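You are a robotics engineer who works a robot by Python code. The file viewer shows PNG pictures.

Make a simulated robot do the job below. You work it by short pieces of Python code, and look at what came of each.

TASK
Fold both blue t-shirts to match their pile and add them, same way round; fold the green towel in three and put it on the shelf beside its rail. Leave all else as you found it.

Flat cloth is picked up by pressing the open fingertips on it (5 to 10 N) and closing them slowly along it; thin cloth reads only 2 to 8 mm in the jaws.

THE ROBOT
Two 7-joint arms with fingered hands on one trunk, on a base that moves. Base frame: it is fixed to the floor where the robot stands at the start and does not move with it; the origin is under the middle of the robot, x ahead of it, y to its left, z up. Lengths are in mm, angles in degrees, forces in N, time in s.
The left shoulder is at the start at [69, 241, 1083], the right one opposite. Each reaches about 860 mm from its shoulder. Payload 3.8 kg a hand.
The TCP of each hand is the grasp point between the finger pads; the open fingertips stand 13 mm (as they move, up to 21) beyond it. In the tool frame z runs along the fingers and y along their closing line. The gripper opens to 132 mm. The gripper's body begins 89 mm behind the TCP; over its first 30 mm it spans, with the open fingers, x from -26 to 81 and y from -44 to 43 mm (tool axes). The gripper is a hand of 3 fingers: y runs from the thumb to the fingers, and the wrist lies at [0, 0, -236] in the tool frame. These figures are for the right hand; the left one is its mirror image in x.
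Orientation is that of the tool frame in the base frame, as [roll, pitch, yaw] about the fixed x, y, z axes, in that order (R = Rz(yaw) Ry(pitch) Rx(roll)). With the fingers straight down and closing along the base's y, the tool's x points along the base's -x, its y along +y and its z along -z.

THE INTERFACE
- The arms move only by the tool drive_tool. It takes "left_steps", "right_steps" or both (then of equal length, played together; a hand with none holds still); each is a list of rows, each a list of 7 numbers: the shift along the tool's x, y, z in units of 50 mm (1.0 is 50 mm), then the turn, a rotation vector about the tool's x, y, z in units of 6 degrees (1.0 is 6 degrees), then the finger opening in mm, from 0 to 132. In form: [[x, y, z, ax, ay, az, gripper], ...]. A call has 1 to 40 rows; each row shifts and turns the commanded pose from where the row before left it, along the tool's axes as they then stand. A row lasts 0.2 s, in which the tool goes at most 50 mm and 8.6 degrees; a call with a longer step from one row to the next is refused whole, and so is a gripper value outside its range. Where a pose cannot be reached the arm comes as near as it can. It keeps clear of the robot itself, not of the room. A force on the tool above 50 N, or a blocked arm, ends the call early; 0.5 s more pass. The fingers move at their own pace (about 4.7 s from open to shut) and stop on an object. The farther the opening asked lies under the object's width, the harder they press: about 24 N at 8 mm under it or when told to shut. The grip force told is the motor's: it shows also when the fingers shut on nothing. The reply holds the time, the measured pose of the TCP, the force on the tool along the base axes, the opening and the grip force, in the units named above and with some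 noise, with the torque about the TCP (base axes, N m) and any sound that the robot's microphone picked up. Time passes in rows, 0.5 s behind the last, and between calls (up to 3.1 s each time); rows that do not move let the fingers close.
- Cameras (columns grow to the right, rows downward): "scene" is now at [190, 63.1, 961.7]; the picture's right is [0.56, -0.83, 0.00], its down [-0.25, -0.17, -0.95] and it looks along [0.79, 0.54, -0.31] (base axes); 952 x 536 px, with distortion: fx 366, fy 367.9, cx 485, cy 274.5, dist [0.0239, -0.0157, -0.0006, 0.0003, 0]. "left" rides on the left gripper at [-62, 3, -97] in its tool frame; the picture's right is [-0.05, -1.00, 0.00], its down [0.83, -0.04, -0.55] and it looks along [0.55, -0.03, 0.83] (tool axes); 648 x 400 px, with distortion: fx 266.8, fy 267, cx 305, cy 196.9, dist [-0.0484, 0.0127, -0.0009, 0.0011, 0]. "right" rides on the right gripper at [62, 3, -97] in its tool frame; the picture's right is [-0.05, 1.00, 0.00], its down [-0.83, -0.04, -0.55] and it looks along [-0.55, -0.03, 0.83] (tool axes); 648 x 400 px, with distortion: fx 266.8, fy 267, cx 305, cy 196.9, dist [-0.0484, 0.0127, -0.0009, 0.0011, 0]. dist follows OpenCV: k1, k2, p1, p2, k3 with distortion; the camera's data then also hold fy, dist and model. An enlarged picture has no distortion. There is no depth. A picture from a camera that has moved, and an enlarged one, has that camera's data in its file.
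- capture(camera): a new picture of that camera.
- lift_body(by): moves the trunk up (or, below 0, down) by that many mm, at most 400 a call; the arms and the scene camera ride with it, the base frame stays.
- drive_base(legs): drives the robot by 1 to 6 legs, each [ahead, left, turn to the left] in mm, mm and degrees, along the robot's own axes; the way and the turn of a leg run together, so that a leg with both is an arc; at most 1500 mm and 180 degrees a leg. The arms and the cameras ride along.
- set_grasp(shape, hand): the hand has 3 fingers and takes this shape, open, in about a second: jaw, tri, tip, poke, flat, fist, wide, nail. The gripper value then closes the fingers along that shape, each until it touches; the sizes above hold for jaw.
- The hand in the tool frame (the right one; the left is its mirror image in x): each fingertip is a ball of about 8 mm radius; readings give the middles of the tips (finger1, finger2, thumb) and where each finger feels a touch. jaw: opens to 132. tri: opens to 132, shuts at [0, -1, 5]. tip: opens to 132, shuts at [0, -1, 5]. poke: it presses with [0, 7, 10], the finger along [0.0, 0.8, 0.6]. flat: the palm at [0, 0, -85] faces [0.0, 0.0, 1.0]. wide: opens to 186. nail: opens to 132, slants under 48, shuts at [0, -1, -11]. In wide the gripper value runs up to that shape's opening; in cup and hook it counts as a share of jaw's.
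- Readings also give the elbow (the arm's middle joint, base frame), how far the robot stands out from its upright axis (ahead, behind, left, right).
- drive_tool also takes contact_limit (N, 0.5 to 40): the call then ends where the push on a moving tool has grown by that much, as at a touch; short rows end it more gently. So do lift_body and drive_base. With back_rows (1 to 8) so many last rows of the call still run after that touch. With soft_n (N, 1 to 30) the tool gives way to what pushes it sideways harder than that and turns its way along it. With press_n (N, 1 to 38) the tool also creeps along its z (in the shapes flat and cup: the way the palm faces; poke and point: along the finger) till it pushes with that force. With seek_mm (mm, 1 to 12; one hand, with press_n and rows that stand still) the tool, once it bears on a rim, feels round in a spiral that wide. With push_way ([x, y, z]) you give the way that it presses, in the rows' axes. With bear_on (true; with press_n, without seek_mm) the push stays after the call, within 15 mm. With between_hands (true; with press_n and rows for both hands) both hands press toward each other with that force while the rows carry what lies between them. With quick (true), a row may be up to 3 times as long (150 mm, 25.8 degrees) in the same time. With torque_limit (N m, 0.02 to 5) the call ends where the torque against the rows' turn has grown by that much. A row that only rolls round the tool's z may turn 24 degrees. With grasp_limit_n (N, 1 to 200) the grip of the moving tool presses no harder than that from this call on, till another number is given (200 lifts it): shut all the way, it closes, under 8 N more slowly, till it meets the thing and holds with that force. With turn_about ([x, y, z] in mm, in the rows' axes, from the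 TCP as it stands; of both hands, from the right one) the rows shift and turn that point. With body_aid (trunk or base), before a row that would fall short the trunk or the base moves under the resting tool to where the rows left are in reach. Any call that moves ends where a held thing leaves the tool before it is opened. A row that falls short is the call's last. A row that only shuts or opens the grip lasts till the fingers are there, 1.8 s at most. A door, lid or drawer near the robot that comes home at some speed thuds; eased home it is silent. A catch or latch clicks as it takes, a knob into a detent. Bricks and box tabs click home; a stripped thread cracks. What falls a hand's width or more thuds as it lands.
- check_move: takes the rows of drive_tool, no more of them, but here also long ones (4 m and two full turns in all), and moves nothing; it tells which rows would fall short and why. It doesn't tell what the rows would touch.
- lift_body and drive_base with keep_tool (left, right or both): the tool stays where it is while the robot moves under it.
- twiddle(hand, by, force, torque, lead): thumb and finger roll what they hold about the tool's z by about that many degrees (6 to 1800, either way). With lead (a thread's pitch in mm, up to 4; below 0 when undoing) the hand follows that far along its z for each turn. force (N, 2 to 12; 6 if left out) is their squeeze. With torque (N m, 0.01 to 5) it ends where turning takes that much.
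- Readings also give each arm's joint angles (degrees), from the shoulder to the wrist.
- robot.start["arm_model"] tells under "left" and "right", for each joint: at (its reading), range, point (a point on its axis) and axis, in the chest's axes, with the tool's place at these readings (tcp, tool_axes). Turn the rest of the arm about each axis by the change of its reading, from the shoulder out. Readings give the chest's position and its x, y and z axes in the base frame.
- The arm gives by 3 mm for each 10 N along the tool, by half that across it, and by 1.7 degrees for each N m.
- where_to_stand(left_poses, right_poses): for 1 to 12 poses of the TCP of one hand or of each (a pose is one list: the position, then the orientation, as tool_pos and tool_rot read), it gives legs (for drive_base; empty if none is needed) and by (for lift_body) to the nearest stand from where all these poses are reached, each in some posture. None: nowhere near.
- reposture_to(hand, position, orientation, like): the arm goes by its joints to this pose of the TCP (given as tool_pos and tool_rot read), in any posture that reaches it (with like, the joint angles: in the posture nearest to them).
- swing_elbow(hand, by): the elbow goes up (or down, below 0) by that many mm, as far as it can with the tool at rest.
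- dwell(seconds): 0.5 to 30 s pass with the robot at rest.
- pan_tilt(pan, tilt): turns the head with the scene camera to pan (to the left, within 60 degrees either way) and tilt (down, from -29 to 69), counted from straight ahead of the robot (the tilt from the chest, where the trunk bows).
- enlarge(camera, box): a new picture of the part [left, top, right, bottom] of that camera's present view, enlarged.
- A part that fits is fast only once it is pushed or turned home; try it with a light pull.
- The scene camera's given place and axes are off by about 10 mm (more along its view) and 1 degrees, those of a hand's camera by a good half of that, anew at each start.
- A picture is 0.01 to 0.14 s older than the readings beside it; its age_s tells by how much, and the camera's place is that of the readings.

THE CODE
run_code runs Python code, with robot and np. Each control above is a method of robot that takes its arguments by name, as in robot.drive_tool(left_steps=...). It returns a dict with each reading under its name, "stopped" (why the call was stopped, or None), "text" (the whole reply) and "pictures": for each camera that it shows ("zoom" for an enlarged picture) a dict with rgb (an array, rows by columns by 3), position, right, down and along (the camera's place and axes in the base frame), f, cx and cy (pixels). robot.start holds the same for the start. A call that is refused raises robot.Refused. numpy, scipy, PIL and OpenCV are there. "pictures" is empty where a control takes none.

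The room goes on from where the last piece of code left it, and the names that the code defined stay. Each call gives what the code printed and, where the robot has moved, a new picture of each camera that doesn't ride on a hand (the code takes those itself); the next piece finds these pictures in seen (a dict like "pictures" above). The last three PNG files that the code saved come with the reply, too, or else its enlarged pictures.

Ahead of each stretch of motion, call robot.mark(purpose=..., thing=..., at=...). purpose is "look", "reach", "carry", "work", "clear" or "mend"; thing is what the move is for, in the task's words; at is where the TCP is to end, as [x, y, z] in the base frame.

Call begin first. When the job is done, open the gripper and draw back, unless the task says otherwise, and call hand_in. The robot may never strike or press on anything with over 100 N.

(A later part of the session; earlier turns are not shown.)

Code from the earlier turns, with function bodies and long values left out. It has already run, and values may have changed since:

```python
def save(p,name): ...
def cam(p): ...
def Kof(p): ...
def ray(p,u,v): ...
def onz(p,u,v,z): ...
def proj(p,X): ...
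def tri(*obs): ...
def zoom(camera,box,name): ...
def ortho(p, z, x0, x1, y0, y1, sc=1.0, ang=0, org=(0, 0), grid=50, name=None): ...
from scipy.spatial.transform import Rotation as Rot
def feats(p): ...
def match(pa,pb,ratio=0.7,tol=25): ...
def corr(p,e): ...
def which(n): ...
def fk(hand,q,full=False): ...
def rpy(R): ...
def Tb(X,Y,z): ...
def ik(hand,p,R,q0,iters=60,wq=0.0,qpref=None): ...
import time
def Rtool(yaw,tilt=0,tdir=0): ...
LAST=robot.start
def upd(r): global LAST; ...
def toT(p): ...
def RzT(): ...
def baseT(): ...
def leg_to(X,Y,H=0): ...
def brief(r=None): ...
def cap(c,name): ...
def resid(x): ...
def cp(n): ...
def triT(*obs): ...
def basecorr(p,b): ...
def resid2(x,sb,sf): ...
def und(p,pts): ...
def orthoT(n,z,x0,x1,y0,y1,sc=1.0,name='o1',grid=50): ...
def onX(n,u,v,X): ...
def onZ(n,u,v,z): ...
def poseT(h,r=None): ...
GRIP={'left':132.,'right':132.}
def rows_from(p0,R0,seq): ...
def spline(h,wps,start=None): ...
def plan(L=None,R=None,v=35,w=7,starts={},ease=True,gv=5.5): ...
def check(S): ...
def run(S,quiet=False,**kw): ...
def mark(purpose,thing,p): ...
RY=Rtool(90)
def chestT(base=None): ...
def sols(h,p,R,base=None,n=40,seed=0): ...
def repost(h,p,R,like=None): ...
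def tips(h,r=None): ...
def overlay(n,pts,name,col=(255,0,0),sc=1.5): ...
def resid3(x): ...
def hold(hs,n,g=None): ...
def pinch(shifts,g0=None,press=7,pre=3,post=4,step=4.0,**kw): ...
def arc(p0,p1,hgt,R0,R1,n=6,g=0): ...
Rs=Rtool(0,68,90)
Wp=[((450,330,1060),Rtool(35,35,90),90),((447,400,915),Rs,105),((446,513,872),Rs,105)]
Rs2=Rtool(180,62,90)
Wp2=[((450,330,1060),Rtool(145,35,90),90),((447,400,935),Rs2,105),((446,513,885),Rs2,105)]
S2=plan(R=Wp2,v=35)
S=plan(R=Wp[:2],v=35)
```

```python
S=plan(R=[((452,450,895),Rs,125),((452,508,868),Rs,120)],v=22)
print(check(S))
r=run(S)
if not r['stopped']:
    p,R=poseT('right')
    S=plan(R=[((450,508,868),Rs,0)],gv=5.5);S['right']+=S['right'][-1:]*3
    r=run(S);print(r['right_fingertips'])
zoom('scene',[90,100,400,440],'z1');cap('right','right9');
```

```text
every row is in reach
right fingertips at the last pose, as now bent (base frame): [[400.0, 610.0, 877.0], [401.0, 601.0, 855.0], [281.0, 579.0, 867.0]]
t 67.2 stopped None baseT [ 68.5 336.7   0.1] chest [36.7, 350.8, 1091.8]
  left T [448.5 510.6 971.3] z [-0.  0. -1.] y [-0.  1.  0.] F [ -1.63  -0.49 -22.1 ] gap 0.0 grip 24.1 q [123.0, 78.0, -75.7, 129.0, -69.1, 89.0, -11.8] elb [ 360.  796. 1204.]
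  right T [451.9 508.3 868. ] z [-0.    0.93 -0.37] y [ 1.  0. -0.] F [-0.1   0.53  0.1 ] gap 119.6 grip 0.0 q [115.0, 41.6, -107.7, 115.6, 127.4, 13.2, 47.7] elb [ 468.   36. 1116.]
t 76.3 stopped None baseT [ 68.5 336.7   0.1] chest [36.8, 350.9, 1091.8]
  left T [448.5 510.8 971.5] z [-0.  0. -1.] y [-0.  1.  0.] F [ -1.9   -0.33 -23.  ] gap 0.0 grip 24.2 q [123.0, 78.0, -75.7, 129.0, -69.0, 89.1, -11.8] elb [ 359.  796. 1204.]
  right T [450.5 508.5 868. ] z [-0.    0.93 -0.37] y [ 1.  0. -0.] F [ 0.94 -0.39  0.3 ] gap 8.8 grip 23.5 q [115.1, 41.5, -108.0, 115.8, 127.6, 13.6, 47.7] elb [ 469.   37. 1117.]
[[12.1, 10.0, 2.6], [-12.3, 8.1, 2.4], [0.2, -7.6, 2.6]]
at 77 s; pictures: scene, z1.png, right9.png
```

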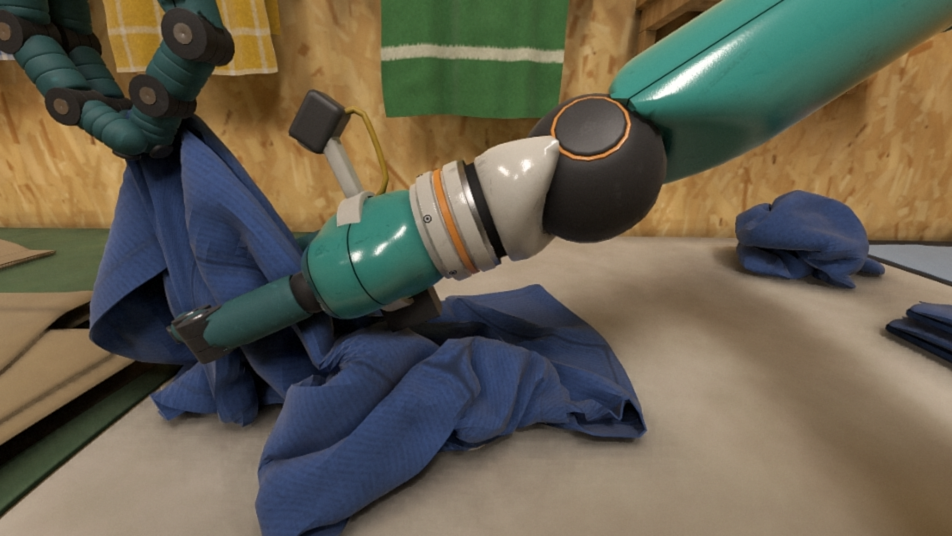

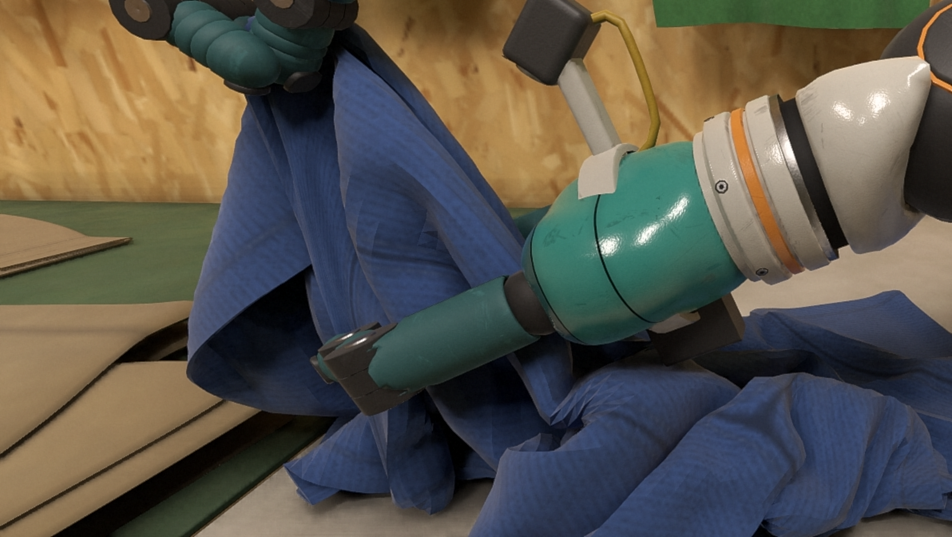

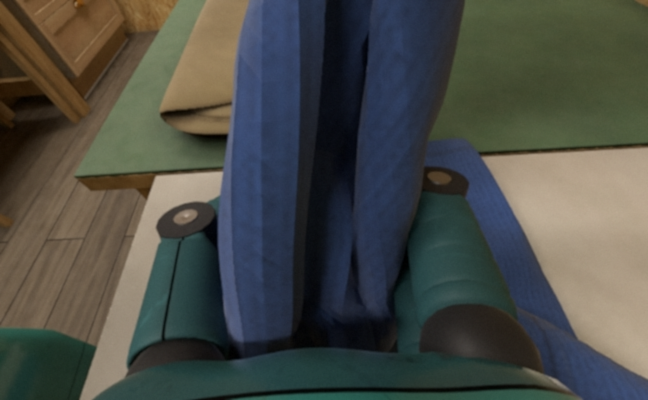

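```python
def rel(dl=None,dr=None,n=3,**kw):
    rows={}
    for h,d in (('left',dl),('right',dr)):
        if d is None: continue
        p,R=poseT(h);s=R.T@np.array(d,float)/n/50
        rows[h+'_steps']=[[float(x) for x in s]+[0,0,0,GRIP[h]]]*n
    r=upd(robot.drive_tool(**rows,**kw));brief(r);return r
for k in range(4):
    r=rel((0,0,8),(0,0,10),n=3)
    F=r['left_force'][2]+r['right_force'][2];print('sum',F,r['right_fingertips'])
    if r['stopped'] or abs(F)<4 or abs(F)>55: break
zoom('scene',[90,100,400,440],'z1');
```

```text
t 77.6 stopped None baseT [ 68.5 336.7   0.1] chest [37.2, 351.1, 1091.7]
  left T [449.  510.8 982.2] z [ 0.  0. -1.] y [-0.  1.  0.] F [ -1.65  -0.08 -16.1 ] gap 0.0 grip 24.4 q [124.0, 78.1, -74.9, 128.3, -67.8, 90.2, -12.0] elb [ 358.  795. 1208.]
  right T [449.8 508.3 873.4] z [-0.    0.93 -0.38] y [ 1.    0.   -0.01] F [  0.98  -0.71 -15.  ] gap 7.8 grip 24.2 q [116.5, 41.7, -108.4, 116.5, 128.7, 13.6, 47.8] elb [ 469.   38. 1125.]
sum -31.1 [[11.7, 8.7, 3.7], [-12.3, 8.1, 2.4], [0.1, -6.8, 2.3]]
t 78.6 stopped None baseT [ 68.5 336.7   0.1] chest [38.0, 351.5, 1091.5]
  left T [449.3 511.7 988.4] z [ 0.  0. -1.] y [0. 1. 0.] F [ -2.08   0.32 -20.1 ] gap 0.0 grip 23.8 q [124.6, 78.2, -74.3, 127.8, -66.8, 91.0, -12.3] elb [ 357.  795. 1210.]
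  right T [450.5 508.1 880.7] z [-0.    0.92 -0.38] y [ 1.    0.   -0.01] F [  1.25  -1.88 -25.3 ] gap 6.0 grip 24.4 q [118.1, 42.2, -108.5, 117.1, 129.6, 13.4, 48.2] elb [ 468.   38. 1133.]
sum -45.400000000000006 [[12.1, 8.6, 3.6], [-11.1, 8.1, 4.2], [0.1, -6.8, 2.3]]
t 79.7 stopped None baseT [ 68.5 336.7   0.1] chest [38.1, 351.7, 1091.6]
  left T [449.2 511.6 994.7] z [-0.  0. -1.] y [0. 1. 0.] F [ -2.02   0.61 -23.1 ] gap 0.0 grip 23.8 q [125.1, 78.2, -73.8, 127.3, -65.9, 91.8, -12.4] elb [ 357.  794. 1212.]
  right T [451.  507.7 891.8] z [-0.    0.92 -0.38] y [ 1.    0.   -0.01] F [  1.21  -2.08 -23.5 ] gap 4.9 grip 24.1 q [119.6, 42.9, -108.4, 118.0, 130.6, 13.2, 48.6] elb [ 467.   36. 1143.]
sum -46.6 [[12.1, 8.6, 3.6], [-11.1, 8.1, 4.2], [0.1, -6.8, 2.3]]
t 80.7 stopped None baseT [ 68.5 336.7   0.1] chest [38.4, 351.9, 1091.5]
  left T [ 449.   511.1 1004.1] z [ 0.  0. -1.] y [0. 1. 0.] F [ -2.71   0.75 -22.9 ] gap 0.0 grip 23.6 q [126.0, 78.1, -73.1, 126.6, -64.8, 92.9, -12.5] elb [ 357.  793. 1215.]
  right T [450.3 507.3 896.1] z [-0.01  0.92 -0.39] y [ 1.    0.   -0.01] F [  1.98  -2.34 -33.7 ] gap 4.2 grip 23.7 q [120.9, 43.1, -108.7, 118.5, 131.4, 12.9, 48.9] elb [ 466.   37. 1150.]
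sum -56.6 [[12.3, 6.5, 3.5], [-11.1, 8.1, 4.2], [0.1, -6.8, 2.3]]
at 81 s; pictures: scene, z1.png
```

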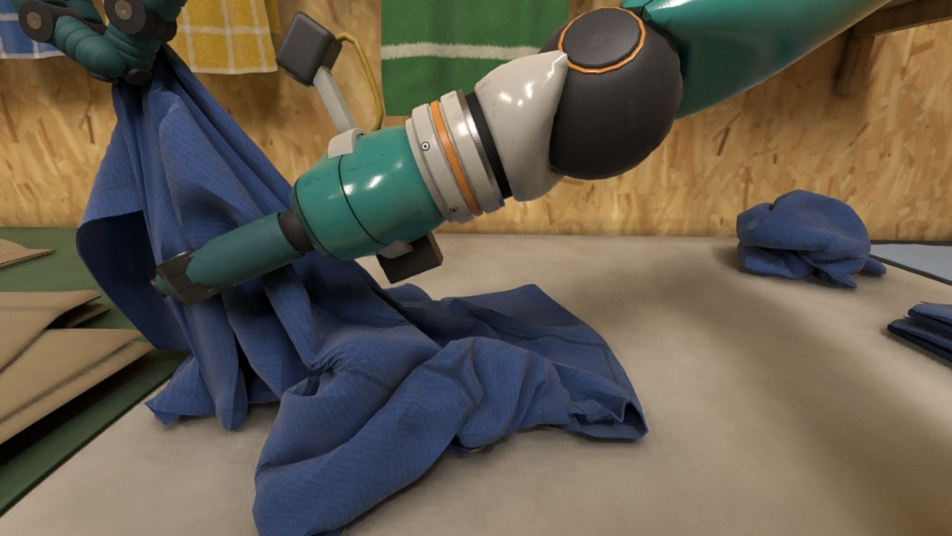

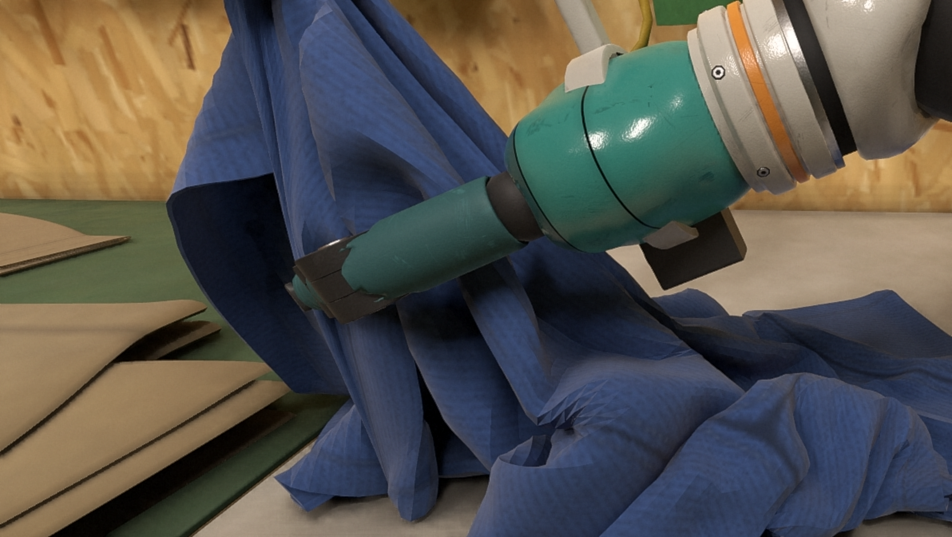

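```python
p=zoom('scene',[145,360,305,450],'z1');s=cap('scene','s8');print(onZ(s,232,430,800),onZ(s,159,347,850));
```

```text
[438.7 501.5 800. ] [453.8 544.8 850. ]
at 81 s; pictures: z1.png, s8.png
```

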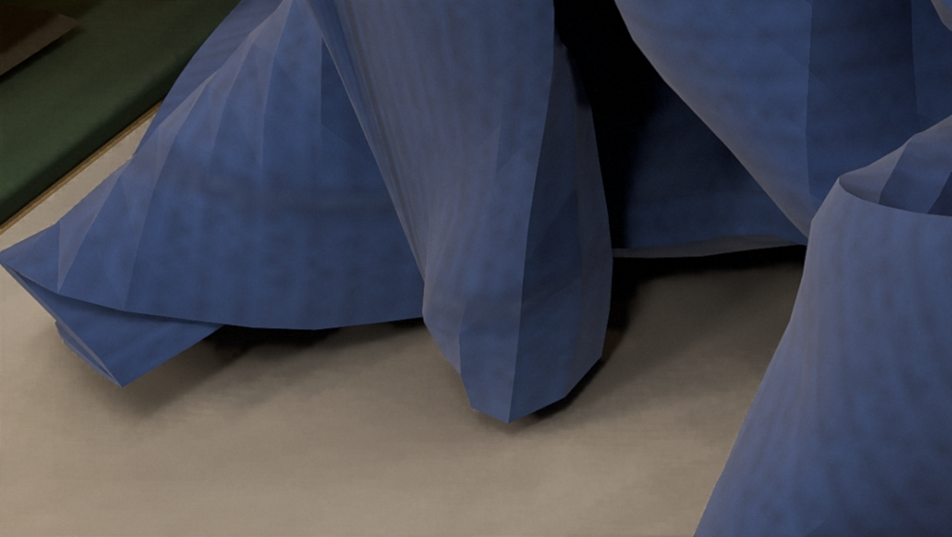

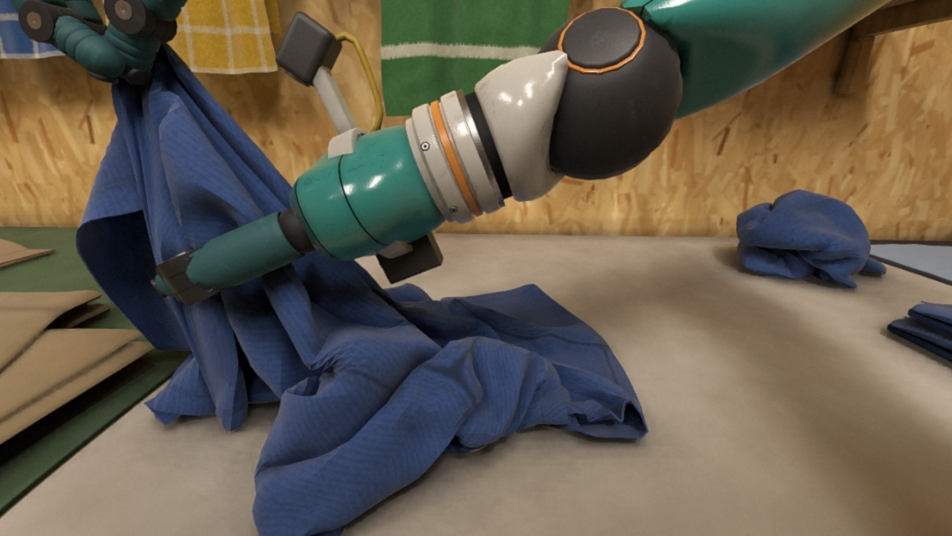

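View /workdir/runs/start0/z1.png

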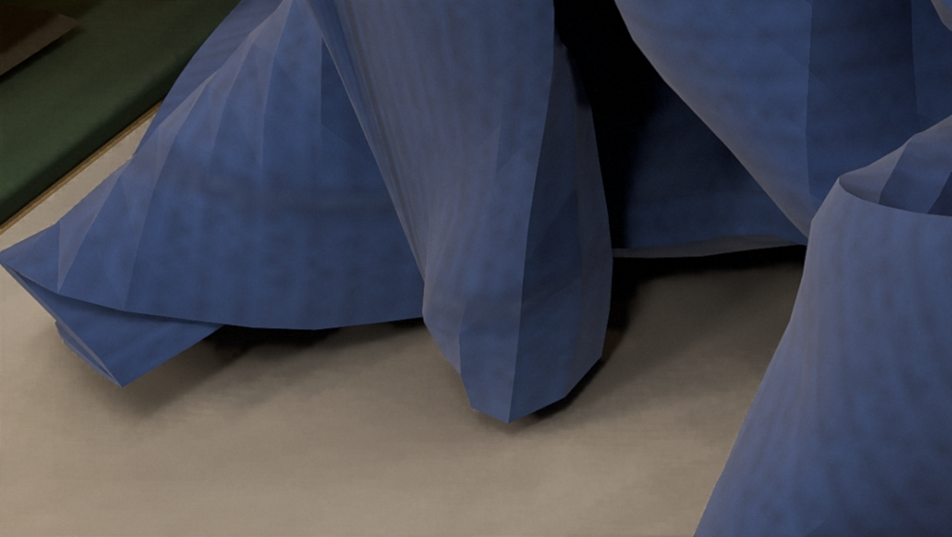

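```python
root=np.array([445,511,800.])
def dirv(head,el):
    h,e=np.radians([head,el]);return np.array([np.cos(e)*np.cos(h),np.cos(e)*np.sin(h),np.sin(e)])
def rollz(R,a): return R@Rot.from_euler('z',a,degrees=True).as_matrix()
Rs3=rollz(Rtool(0,62,90),50);print(Rs3)
Lw=[(root+190*dirv(20,80),RY,0),(root+186*dirv(20,55),Rtool(90,8,180),0),(root+186*dirv(20,29),Rtool(90,15,180),0)]
Rw=[(root+88*dirv(20,80),rollz(Rs,5),0),(root+86*dirv(20,57),rollz(Rtool(0,65,90),28),0),(root+86*dirv(20,34),Rs3,0)]
S=plan(L=Lw,R=Rw,v=20);print(len(S['left']),check(S))
print(check({'left':Lw+[(root+260*dirv(20,22),Lw[-1][1],0)],'right':Rw+[(root+150*dirv(20,20),Rs3,0)]}))
```

```text
[[ 0.77  0.64  0.  ]
 [ 0.3  -0.36  0.88]
 [ 0.57 -0.68 -0.47]]
12 every row is in reach
left fingertips at the last pose, as now bent (base frame): [[480.0, 686.0, 887.0], [461.0, 672.0, 897.0], [473.0, 673.0, 896.0]]
right fingertips at the last pose, as now bent (base frame): [[409.0, 635.0, 862.0], [393.0, 624.0, 847.0], [391.0, 631.0, 865.0]]
every row is in reach
left fingertips at the last pose, as now bent (base frame): [[547.0, 727.0, 894.0], [527.0, 714.0, 905.0], [540.0, 714.0, 904.0]]
right fingertips at the last pose, as now bent (base frame): [[468.0, 671.0, 866.0], [453.0, 660.0, 851.0], [451.0, 667.0, 869.0]]
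at 81 s; pictures: scene
```

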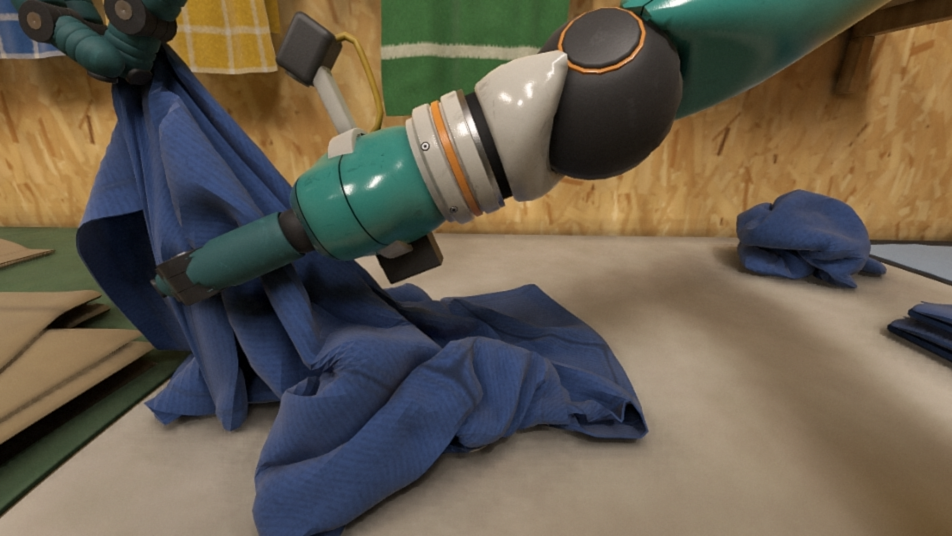

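```python
t0=time.time()
for h in S: S[h]=[(p-np.array([0,0,6.])*min(1,(i+1)/3),R,g) for i,(p,R,g) in enumerate(S[h])]
mark('mend','caught hem corner of the blue t-shirt',Rw[-1][0])
r=run(S);print(time.time()-t0)
zoom('scene',[150,270,450,450],'z1');
```

```text
t 84.0 stopped None baseT [ 68.41 336.72   0.1 ] chest [35.3, 349.7, 1092.2]
  left T [593.2 565.1 891. ] z [-0.26 -0.   -0.97] y [-0.01  1.    0.  ] F [-11.87  -4.24  -2.8 ] gap 0.0 grip 24.4 q [110.9, 63.1, -81.7, 82.2, -71.0, 96.2, -46.6] elb [ 419.  747. 1140.]
  right T [509.8 535.1 857. ] z [ 0.01  0.89 -0.46] y [ 0.65 -0.35 -0.67] F [ -3.18  -4.15 -11.3 ] gap 4.4 grip 23.6 q [112.8, 36.7, -101.1, 100.5, 151.6, -1.0, 74.6] elb [ 473.   61. 1100.]
16.22177505493164
at 84 s; pictures: scene, z1.png
```

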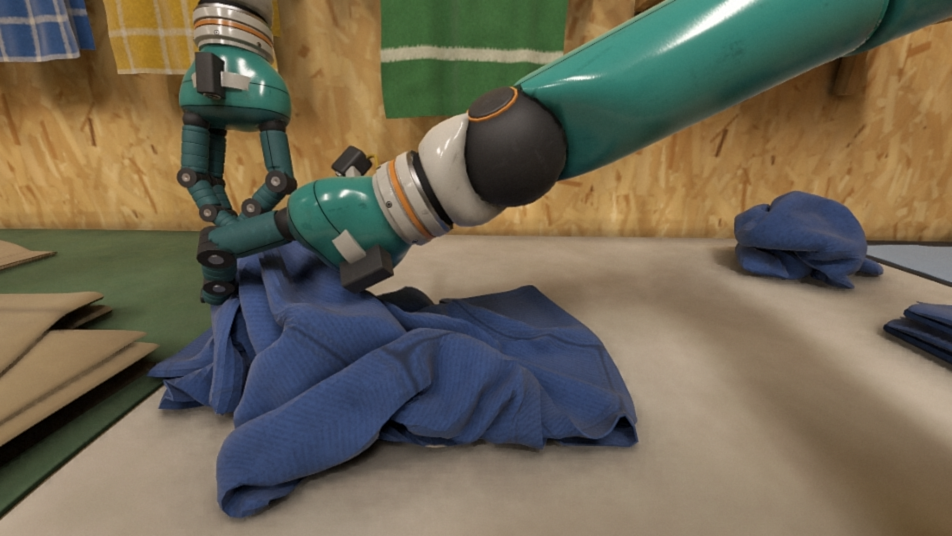

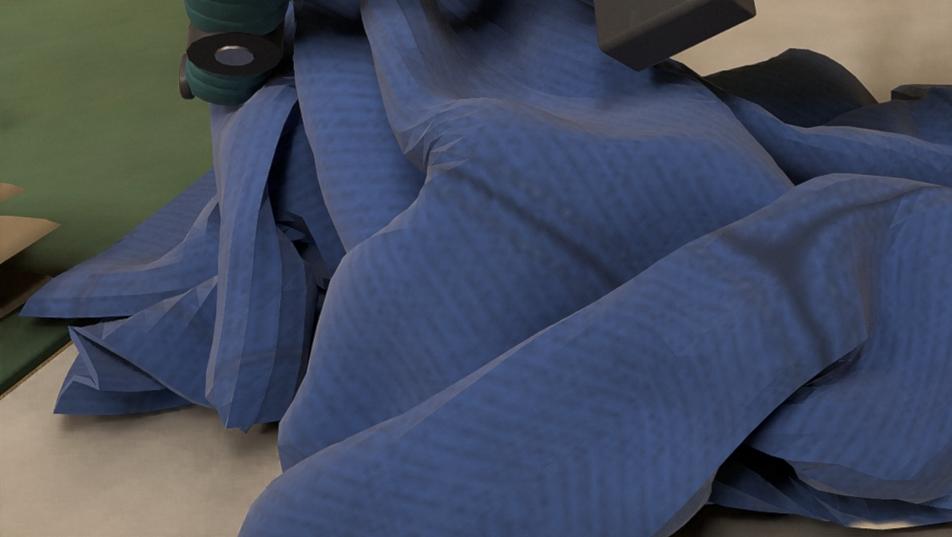

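```python
def FT(): return RzT().T@(np.array(LAST['left_force'])+np.array(LAST['right_force']))
for k in range(4):
    r=rel(9*dirv(20,0),11*dirv(20,-15),n=3)
    F=FT();print('sum',F,np.linalg.norm(F))
    if r['stopped'] or np.linalg.norm(F)<4 or np.linalg.norm(F)>52: break
zoom('scene',[150,270,450,450],'z1');
```

```text
t 85.0 stopped None baseT [ 68.41 336.72   0.1 ] chest [35.2, 349.7, 1092.2]
  left T [601.7 568.2 891. ] z [-0.26 -0.   -0.97] y [-0.01  1.    0.  ] F [-11.95  -4.12  -3.6 ] gap 0.0 grip 24.0 q [110.9, 62.2, -81.7, 79.6, -71.4, 96.7, -48.2] elb [ 422.  743. 1139.]
  right T [518.8 538.4 854.1] z [ 0.    0.89 -0.46] y [ 0.65 -0.35 -0.67] F [ -5.87  -4.83 -11.  ] gap 4.4 grip 24.0 q [111.7, 35.9, -99.9, 97.9, 151.1, -3.0, 74.3] elb [ 474.   64. 1093.]
sum [-17.82  -8.95 -14.6 ] 24.717200488728498
t 85.9 stopped None baseT [ 68.41 336.72   0.1 ] chest [35.1, 349.7, 1092.2]
  left T [610.1 571.7 891.5] z [-0.26 -0.   -0.97] y [-0.01  1.    0.  ] F [-11.81  -3.94  -4.2 ] gap 0.0 grip 24.1 q [111.0, 61.2, -81.7, 76.7, -71.7, 97.3, -49.9] elb [ 424.  739. 1138.]
  right T [528.2 542.1 851.9] z [ 0.    0.89 -0.46] y [ 0.65 -0.35 -0.67] F [-6.26 -4.76 -9.6 ] gap 4.4 grip 24.0 q [109.6, 35.1, -97.5, 95.0, 141.8, -5.7, 82.0] elb [ 473.   65. 1082.]
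sum [-18.08  -8.7  -13.8 ] 24.34851124812358
t 87.0 stopped None baseT [ 68.41 336.72   0.1 ] chest [35.0, 349.6, 1092.2]
  left T [618.4 574.5 890.7] z [-0.26 -0.   -0.97] y [-0.01  1.    0.  ] F [-10.5   -3.49  -3.8 ] gap 0.0 grip 23.8 q [111.0, 60.1, -81.8, 73.9, -72.1, 97.7, -51.7] elb [ 428.  734. 1136.]
  right T [537.7 545.3 849.6] z [ 0.    0.89 -0.46] y [ 0.65 -0.35 -0.68] F [-7.77 -4.66 -9.1 ] gap 4.4 grip 24.5 q [108.3, 34.3, -95.8, 92.2, 141.5, -7.9, 81.3] elb [ 473.   68. 1073.]
sum [-18.27  -8.15 -12.9 ] 23.804621400055915
t 88.2 stopped None baseT [ 68.41 336.72   0.1 ] chest [35.0, 349.7, 1092.0]
  left T [627.2 577.9 890.7] z [-0.26 -0.   -0.97] y [-0.01  1.    0.  ] F [-10.58  -3.38  -5.2 ] gap 0.0 grip 23.7 q [111.1, 59.1, -81.9, 70.8, -72.5, 98.2, -53.6] elb [ 431.  728. 1134.]
  right T [547.  549.2 846.8] z [ 0.    0.89 -0.46] y [ 0.65 -0.35 -0.67] F [-8.01 -4.81 -7.8 ] gap 4.4 grip 23.7 q [106.2, 33.3, -92.9, 89.2, 136.1, -10.9, 84.7] elb [ 472.   70. 1061.]
sum [-18.59  -8.19 -13.  ] 24.1132743525221
at 88 s; pictures: scene, z1.png
```

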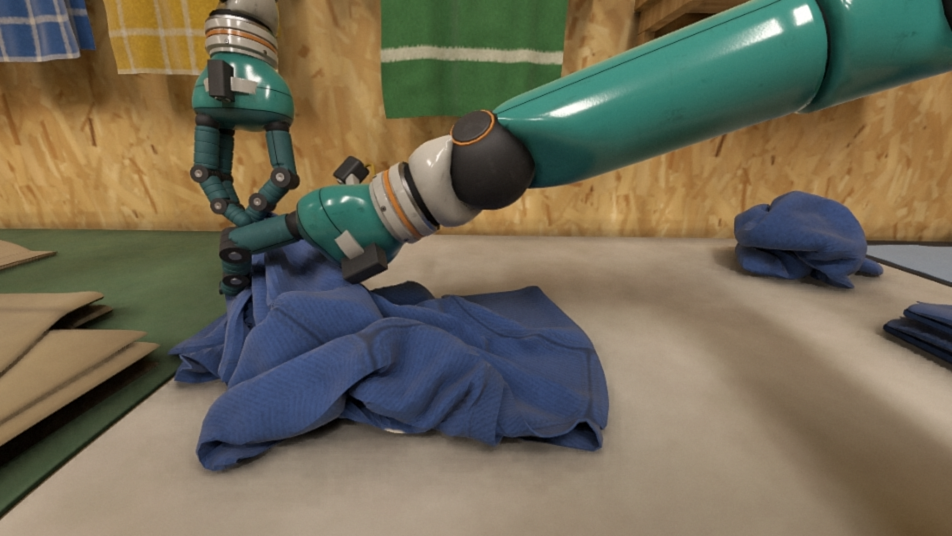

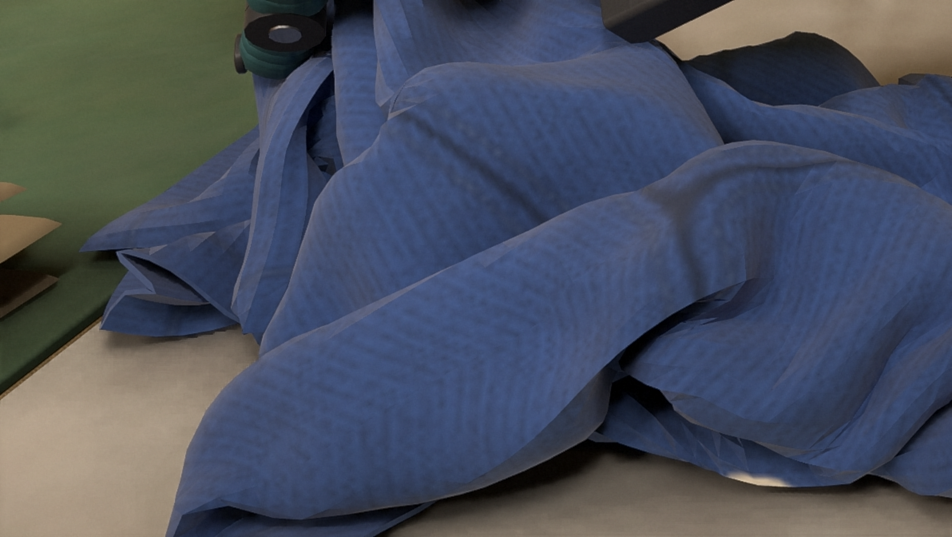

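```python
s=cap('scene','s8');print(onZ(s,227,384,800),'cardboard',onZ('right1',423,118,805),onZ('right1',460,125,820),onZ('right1',543,146,830))
print(check({'left':[((665,690,895),poseT('left')[1],0)],'right':[((590,635,850),poseT('right')[1],0)]}))
r=rel((8,40,2),(10,27,2),n=6);print(FT())
for k in range(6):
    r=rel(14*dirv(55,0),14*dirv(55,3),n=3)
    F=FT();print('sum',F,np.linalg.norm(F))
    if r['stopped'] or np.linalg.norm(F)<6 or np.linalg.norm(F)>40: break
zoom('scene',[120,240,420,420],'z1');
```

```text
[483.7 534.8 800. ] cardboard [510.4 603.4 805. ] [525.4 685.7 820. ] [582.4 897.  830. ]
every row is in reach
left fingertips at the last pose, as now bent (base frame): [[526.0, 821.0, 886.0], [506.0, 808.0, 896.0], [518.0, 809.0, 895.0]]
right fingertips at the last pose, as now bent (base frame): [[472.0, 749.0, 846.0], [455.0, 737.0, 834.0], [453.0, 745.0, 850.0]]
t 89.8 stopped None baseT [ 68.48 336.6    0.1 ] chest [35.5, 349.3, 1092.0]
  left T [635.  616.4 893.2] z [-0.26 -0.   -0.97] y [-0.01  1.   -0.  ] F [-11.11  -6.02  -4.8 ] gap 0.0 grip 24.0 q [110.3, 61.4, -81.7, 67.3, -73.4, 99.4, -59.6] elb [ 424.  740. 1134.]
  right T [559.8 574.6 848.9] z [ 0.01  0.89 -0.46] y [ 0.65 -0.35 -0.67] F [-4.95 -5.84 -8.2 ] gap 4.7 grip 24.2 q [106.5, 28.6, -91.3, 82.6, 136.2, -13.3, 84.8] elb [ 473.   96. 1056.]
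[-16.06 -11.86 -13.  ]
t 91.0 stopped None baseT [ 68.5 336.7   0.1] chest [35.6, 349.5, 1092.0]
  left T [643.5 627.9 893.8] z [-0.26 -0.   -0.97] y [-0.01  1.   -0.  ] F [-10.21  -5.59  -4.2 ] gap 0.0 grip 24.1 q [110.3, 60.7, -81.8, 63.6, -73.9, 100.1, -62.6] elb [ 426.  737. 1133.]
  right T [568.1 586.6 849.9] z [ 0.01  0.89 -0.46] y [ 0.65 -0.35 -0.67] F [-4.84 -7.29 -9.  ] gap 4.7 grip 23.8 q [106.2, 26.1, -89.9, 78.5, 136.2, -15.5, 84.2] elb [ 472.  110. 1051.]
sum [-15.04 -12.88 -13.2 ] 23.800000000000004
t 92.1 stopped None baseT [ 68.5 336.7   0.1] chest [35.6, 349.4, 1092.0]
  left T [651.5 639.4 893.6] z [-0.26 -0.   -0.97] y [-0.01  1.   -0.  ] F [-9.68 -5.5  -4.2 ] gap 0.0 grip 23.7 q [110.3, 59.9, -82.0, 59.7, -74.6, 100.7, -65.7] elb [ 428.  734. 1132.]
  right T [577.  597.  850.4] z [ 0.01  0.89 -0.46] y [ 0.65 -0.35 -0.67] F [-4.8 -7.6 -9.4] gap 4.7 grip 23.9 q [105.7, 23.8, -88.3, 74.3, 136.2, -17.7, 83.3] elb [ 471.  121. 1046.]
sum [-14.47 -13.1  -13.6 ] 23.79096467148821
t 93.0 stopped None baseT [ 68.48 336.6    0.1 ] chest [35.7, 349.5, 1092.0]
  left T [659.6 651.  893.8] z [-0.26 -0.   -0.97] y [-0.01  1.   -0.  ] F [-9.5  -5.63 -4.2 ] gap 0.0 grip 24.1 q [110.3, 58.8, -82.2, 55.3, -75.2, 101.3, -69.0] elb [ 432.  728. 1130.]
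  right T [584.9 608.4 850.8] z [ 0.01  0.89 -0.46] y [ 0.65 -0.35 -0.67] F [-4.29 -8.11 -9.4 ] gap 4.7 grip 24.1 q [105.4, 21.1, -86.8, 69.8, 136.3, -20.0, 82.2] elb [ 469.  135. 1040.]
sum [-13.79 -13.75 -13.6 ] 23.749526311065665
t 94.3 stopped None baseT [ 68.39 336.62   0.1 ] chest [35.7, 349.3, 1092.0]
  left T [667.9 662.2 894. ] z [-0.26 -0.   -0.97] y [-0.01  1.   -0.  ] F [-9.62 -5.71 -4.3 ] gap 0.0 grip 24.2 q [110.5, 57.1, -82.5, 49.8, -75.9, 102.3, -72.7] elb [ 436.  720. 1128.]
  right T [593.1 619.4 850.7] z [ 0.01  0.89 -0.46] y [ 0.65 -0.35 -0.67] F [-4.88 -9.01 -9.9 ] gap 4.9 grip 24.4 q [105.1, 18.3, -85.2, 64.9, 136.4, -22.4, 81.0] elb [ 466.  150. 1035.]
sum [-14.5  -14.73 -14.2 ] 25.072295467308138
t 95.3 stopped None baseT [ 68.37 336.53   0.1 ] chest [35.3, 348.5, 1091.5]
  left T [674.  672.3 893.4] z [-0.26 -0.   -0.96] y [-0.01  1.    0.  ] F [-13.13  -7.96  -6.8 ] gap 0.0 grip 24.5 q [110.5, 55.4, -82.8, 44.4, -76.6, 103.0, -76.5] elb [ 441.  712. 1125.]
  right T [598.7 627.4 849.4] z [ 0.    0.88 -0.47] y [ 0.65 -0.36 -0.67] F [ -9.81 -16.28 -13.6 ] gap 5.7 grip 23.9 q [104.9, 15.7, -83.8, 60.2, 136.5, -25.1, 79.7] elb [ 462.  164. 1031.]
sum [-22.94 -24.24 -20.4 ] 39.11956032472758
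t 96.4 stopped None baseT [ 68.5 336.7   0.1] chest [36.3, 350.7, 1091.9]
  left T [686.5 688.7 895.1] z [-0.26 -0.   -0.97] y [-0.01  1.    0.  ] F [-3.47 -2.05 -1.  ] gap 0.0 grip 24.3 q [111.1, 52.4, -83.4, 35.6, -77.9, 103.7, -82.2] elb [ 447.  696. 1124.]
  right T [612.7 646.8 858.6] z [ 0.02  0.89 -0.45] y [ 0.65 -0.35 -0.67] F [ 2.67  2.11 -0.1 ] gap 4.4 grip 23.9 q [105.0, 11.7, -80.9, 53.2, 137.0, -27.3, 77.5] elb [ 457.  185. 1028.]
sum [-0.8   0.06 -1.1 ] 1.3638181696985858
at 96 s; pictures: scene, s8.png, z1.png
```

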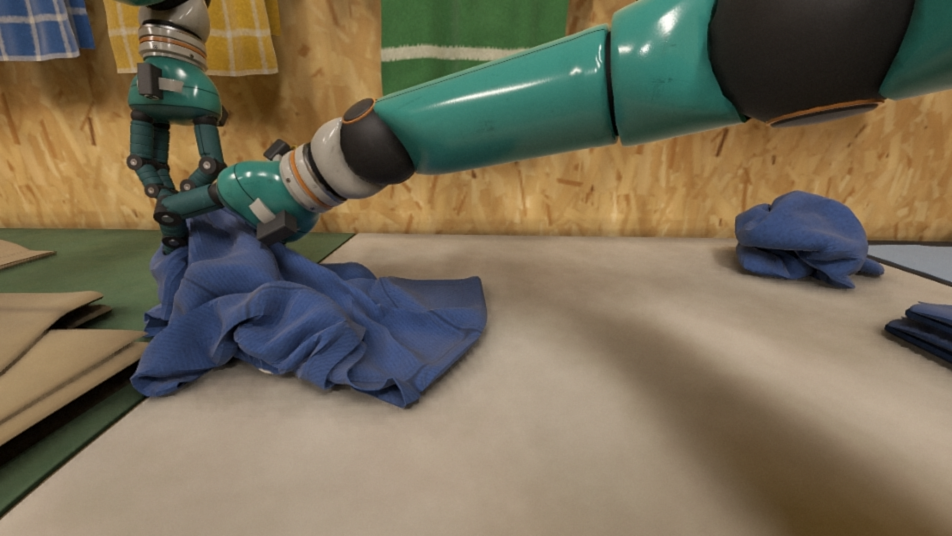

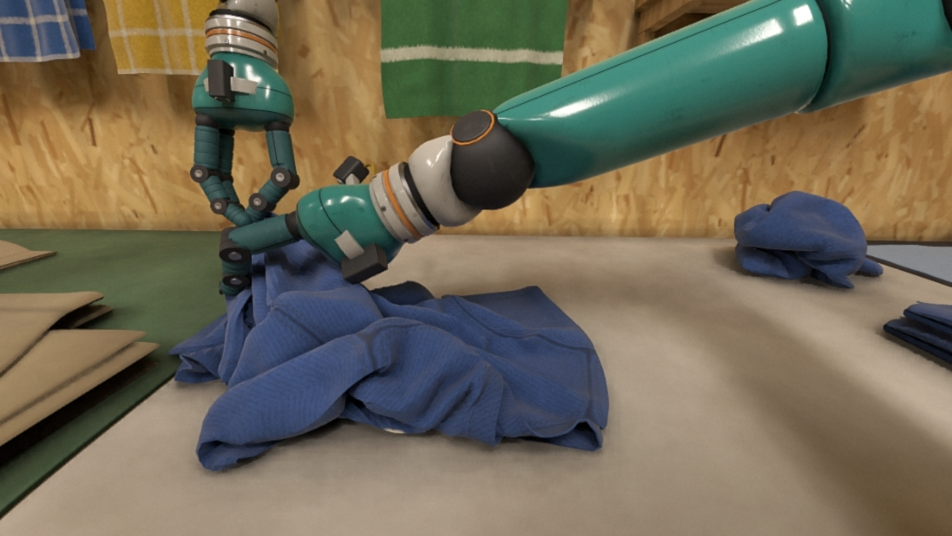

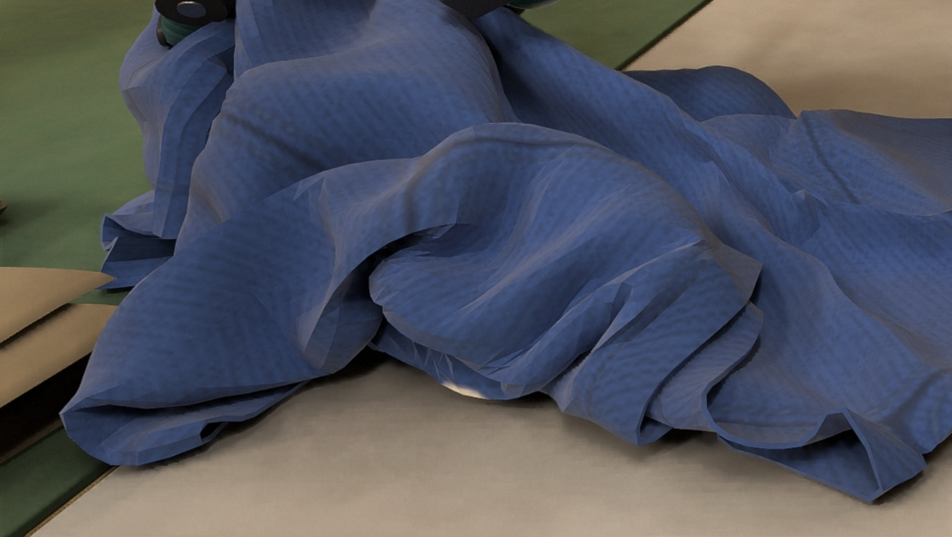

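```python
pl,Rl=poseT('left');pr,Rr=poseT('right')
Lw=[((650,630,945),Rtool(90,5,180),0),((610,560,1000),RY,0),((580,470,1080),Rtool(90,15,0),0),((580,400,1150),Rtool(90,30,0),0)]
Rw=[((580,580,905),Rr,45),((530,420,940),rollz(Rtool(0,60,90),30),75),((510,260,990),Rtool(20,55,75),75),((520,190,1020),Rtool(0,60,70),75)]
S=plan(L=Lw,R=Rw,v=35);print(len(S['left']),check(S))
```

```text
26 every row is in reach
left fingertips at the last pose, as now bent (base frame): [[500.0, 519.0, 1149.0], [479.0, 505.0, 1140.0], [488.0, 505.0, 1149.0]]
right fingertips at the last pose, as now bent (base frame): [[479.0, 301.0, 1026.0], [485.0, 287.0, 1008.0], [469.0, 291.0, 1015.0]]
at 96 s; pictures: scene
```

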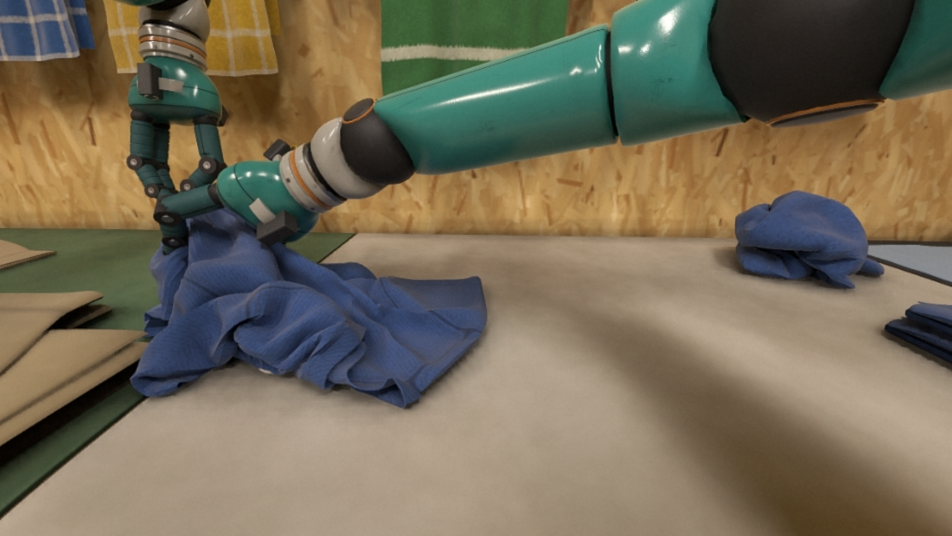

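```python
mark('mend','blue t-shirt, to spread it again',(580,400,1150))
Rw[0]=((580,588,908),Rr,60)
S=plan(L=Lw[:1],R=Rw[:1],v=35);r=run(S)
if np.linalg.norm(FT())<4 and not r['stopped']:
    S=plan(L=Lw[1:],R=Rw[1:],v=35);r=run(S)
    r=upd(robot.pan_tilt(pan=0,tilt=0))
    cap('right','right9');cap('left','left9');cap('scene','s9')
```

```text
t 99.8 stopped None baseT [ 68.5 336.7   0.1] chest [36.1, 350.6, 1092.4]
  left T [649.7 629.2 944.7] z [-0.09  0.   -1.  ] y [0. 1. 0.] F [ 0.06  0.29 -0.4 ] gap 0.0 grip 24.1 q [115.0, 67.7, -80.6, 74.6, -76.1, 96.2, -57.7] elb [ 404.  762. 1165.]
  right T [578.8 589.2 900.7] z [ 0.01  0.89 -0.46] y [ 0.65 -0.35 -0.68] F [ 0.06  0.29 -0.4 ] gap 59.3 grip 0.1 q [111.7, 28.0, -89.4, 79.4, 137.6, -17.6, 88.5] elb [ 476.  108. 1086.]
t 104.0 stopped None baseT [ 68.5 336.7   0.1] chest [36.1, 350.7, 1092.4]
  left T [ 577.8  400.9 1150.8] z [ 0.5  -0.   -0.86] y [0.01 1.   0.  ] F [-0.18  0.14 -1.  ] gap 0.0 grip 24.1 q [141.2, 57.1, -71.6, 103.8, -85.8, 96.6, -12.2] elb [ 400.  684. 1277.]
  right T [ 520.2  190.  1020.2] z [ 0.29  0.81 -0.5 ] y [ 0.94 -0.16  0.3 ] F [-0.02  0.41  0.  ] gap 74.6 grip 0.1 q [98.6, 105.4, -72.0, 129.3, 144.0, -29.4, 20.3] elb [ 232. -202. 1180.]
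at 106 s; pictures: scene, right9.png, left9.png, s9.png
```

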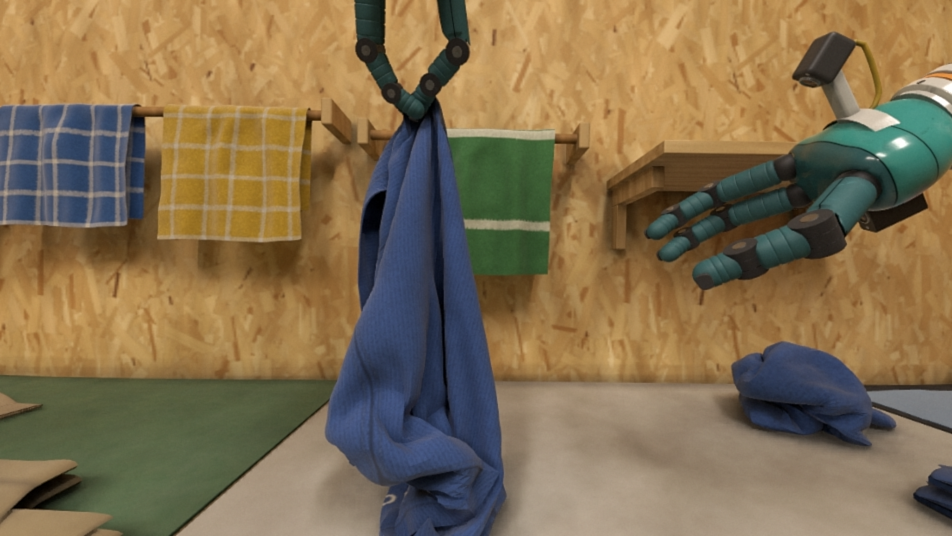

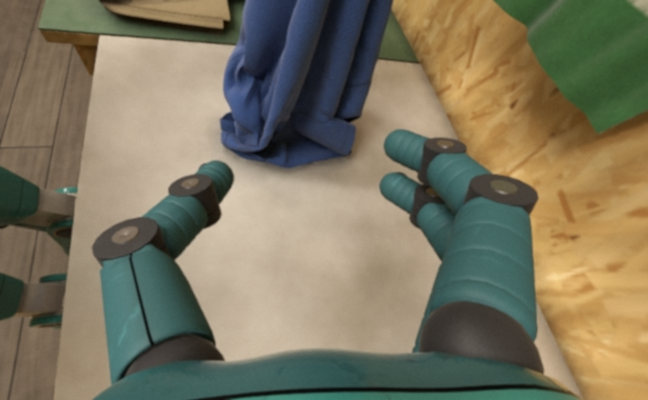

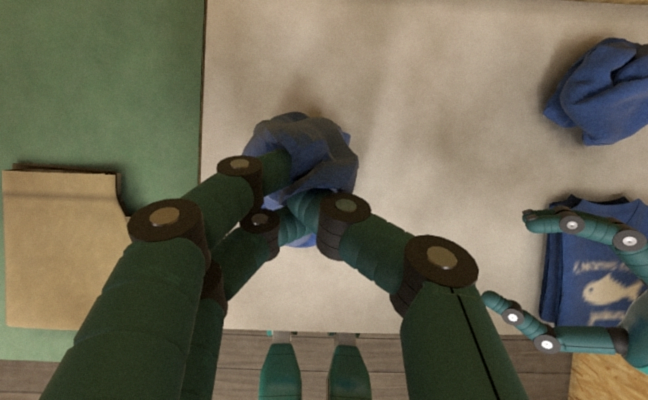

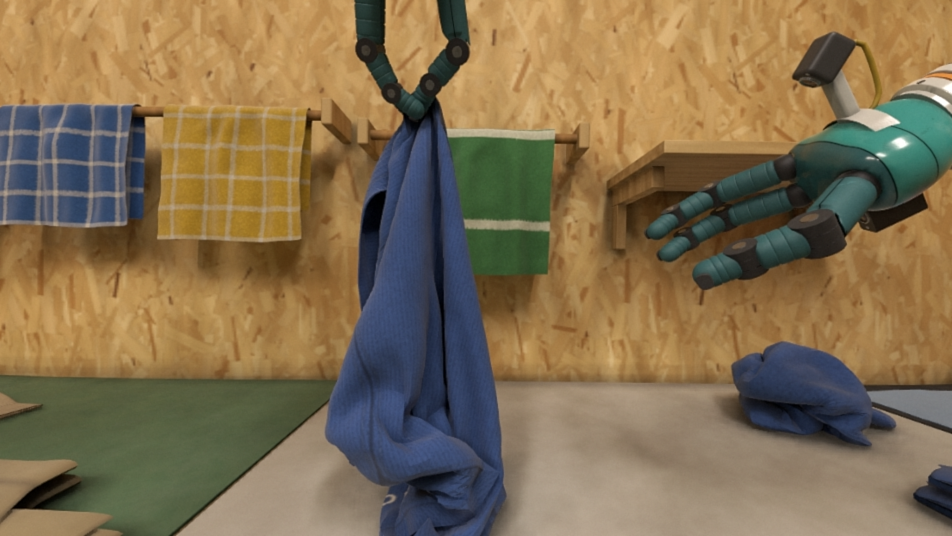

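```python
zoom('scene',[300,90,520,320],'z1');zoom('scene',[300,290,540,536],'z2');zoom('right',[200,0,420,180],'z3');
```

```text
at 106 s; pictures: z1.png, z2.png, z3.png
```

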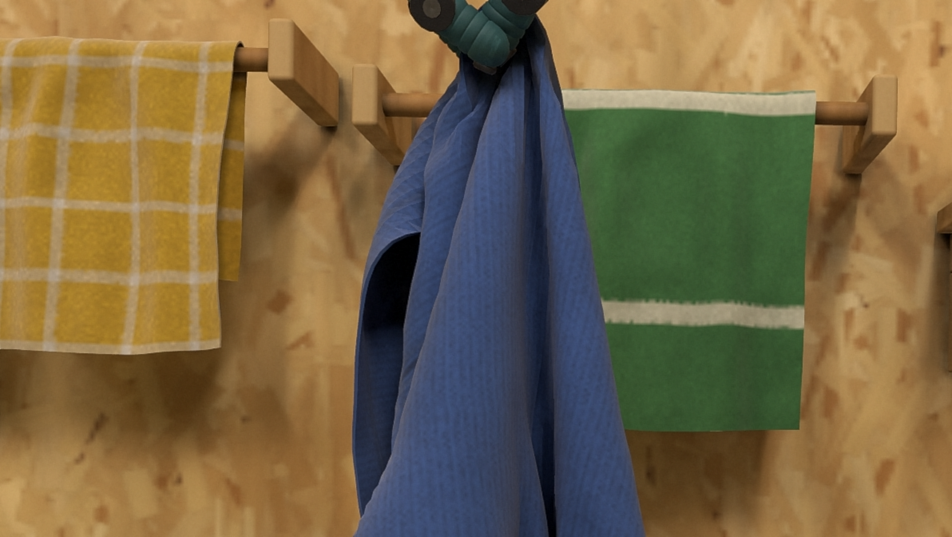

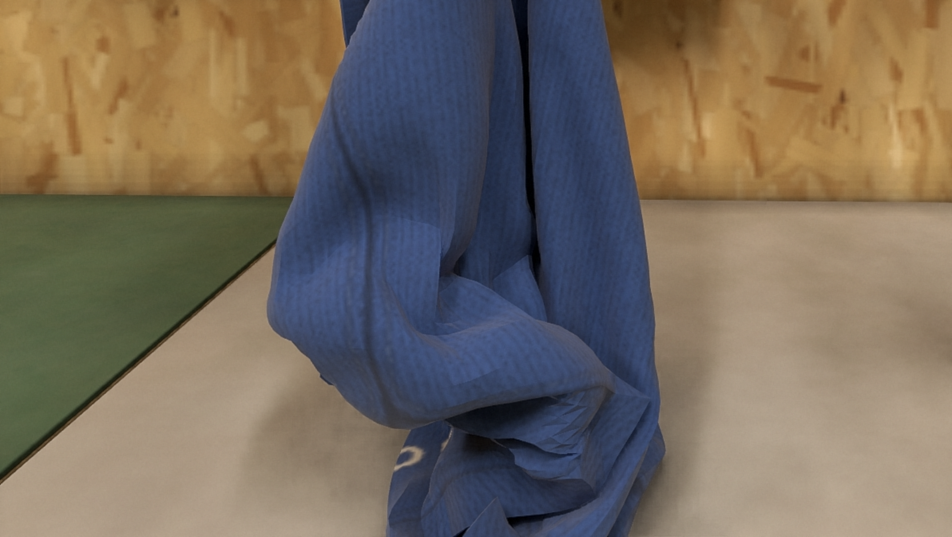

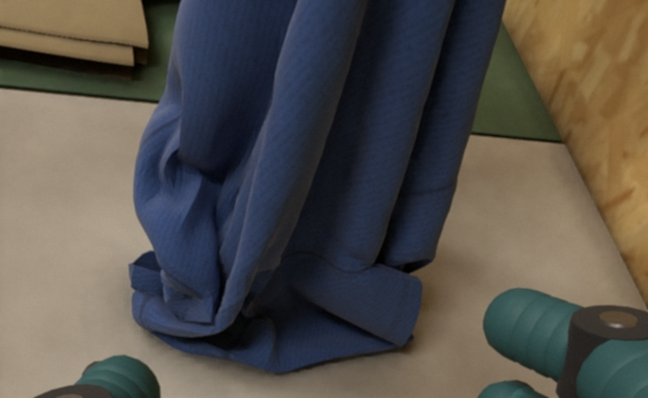

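```python
for X,z,yaw in ((530,1215,-70),(500,1215,-70),(500,1215,-50),(500,1215,240)):
    mid=(90+yaw)/2
    Lw=[((X+20,400,z-25),Rtool(mid,20,0),0),((X,400,z),Rtool(yaw,15,-20),0)]
    S=plan(L=Lw,v=35,w=8);print(X,z,yaw,len(S['left']),check(S).split('\n')[0])
```

```text
530 1215 -70 21 every row is in reach
500 1215 -70 21 every row is in reach
500 1215 -50 19 every row is in reach
500 1215 240 21 every row is in reach
at 106 s; pictures: scene
```

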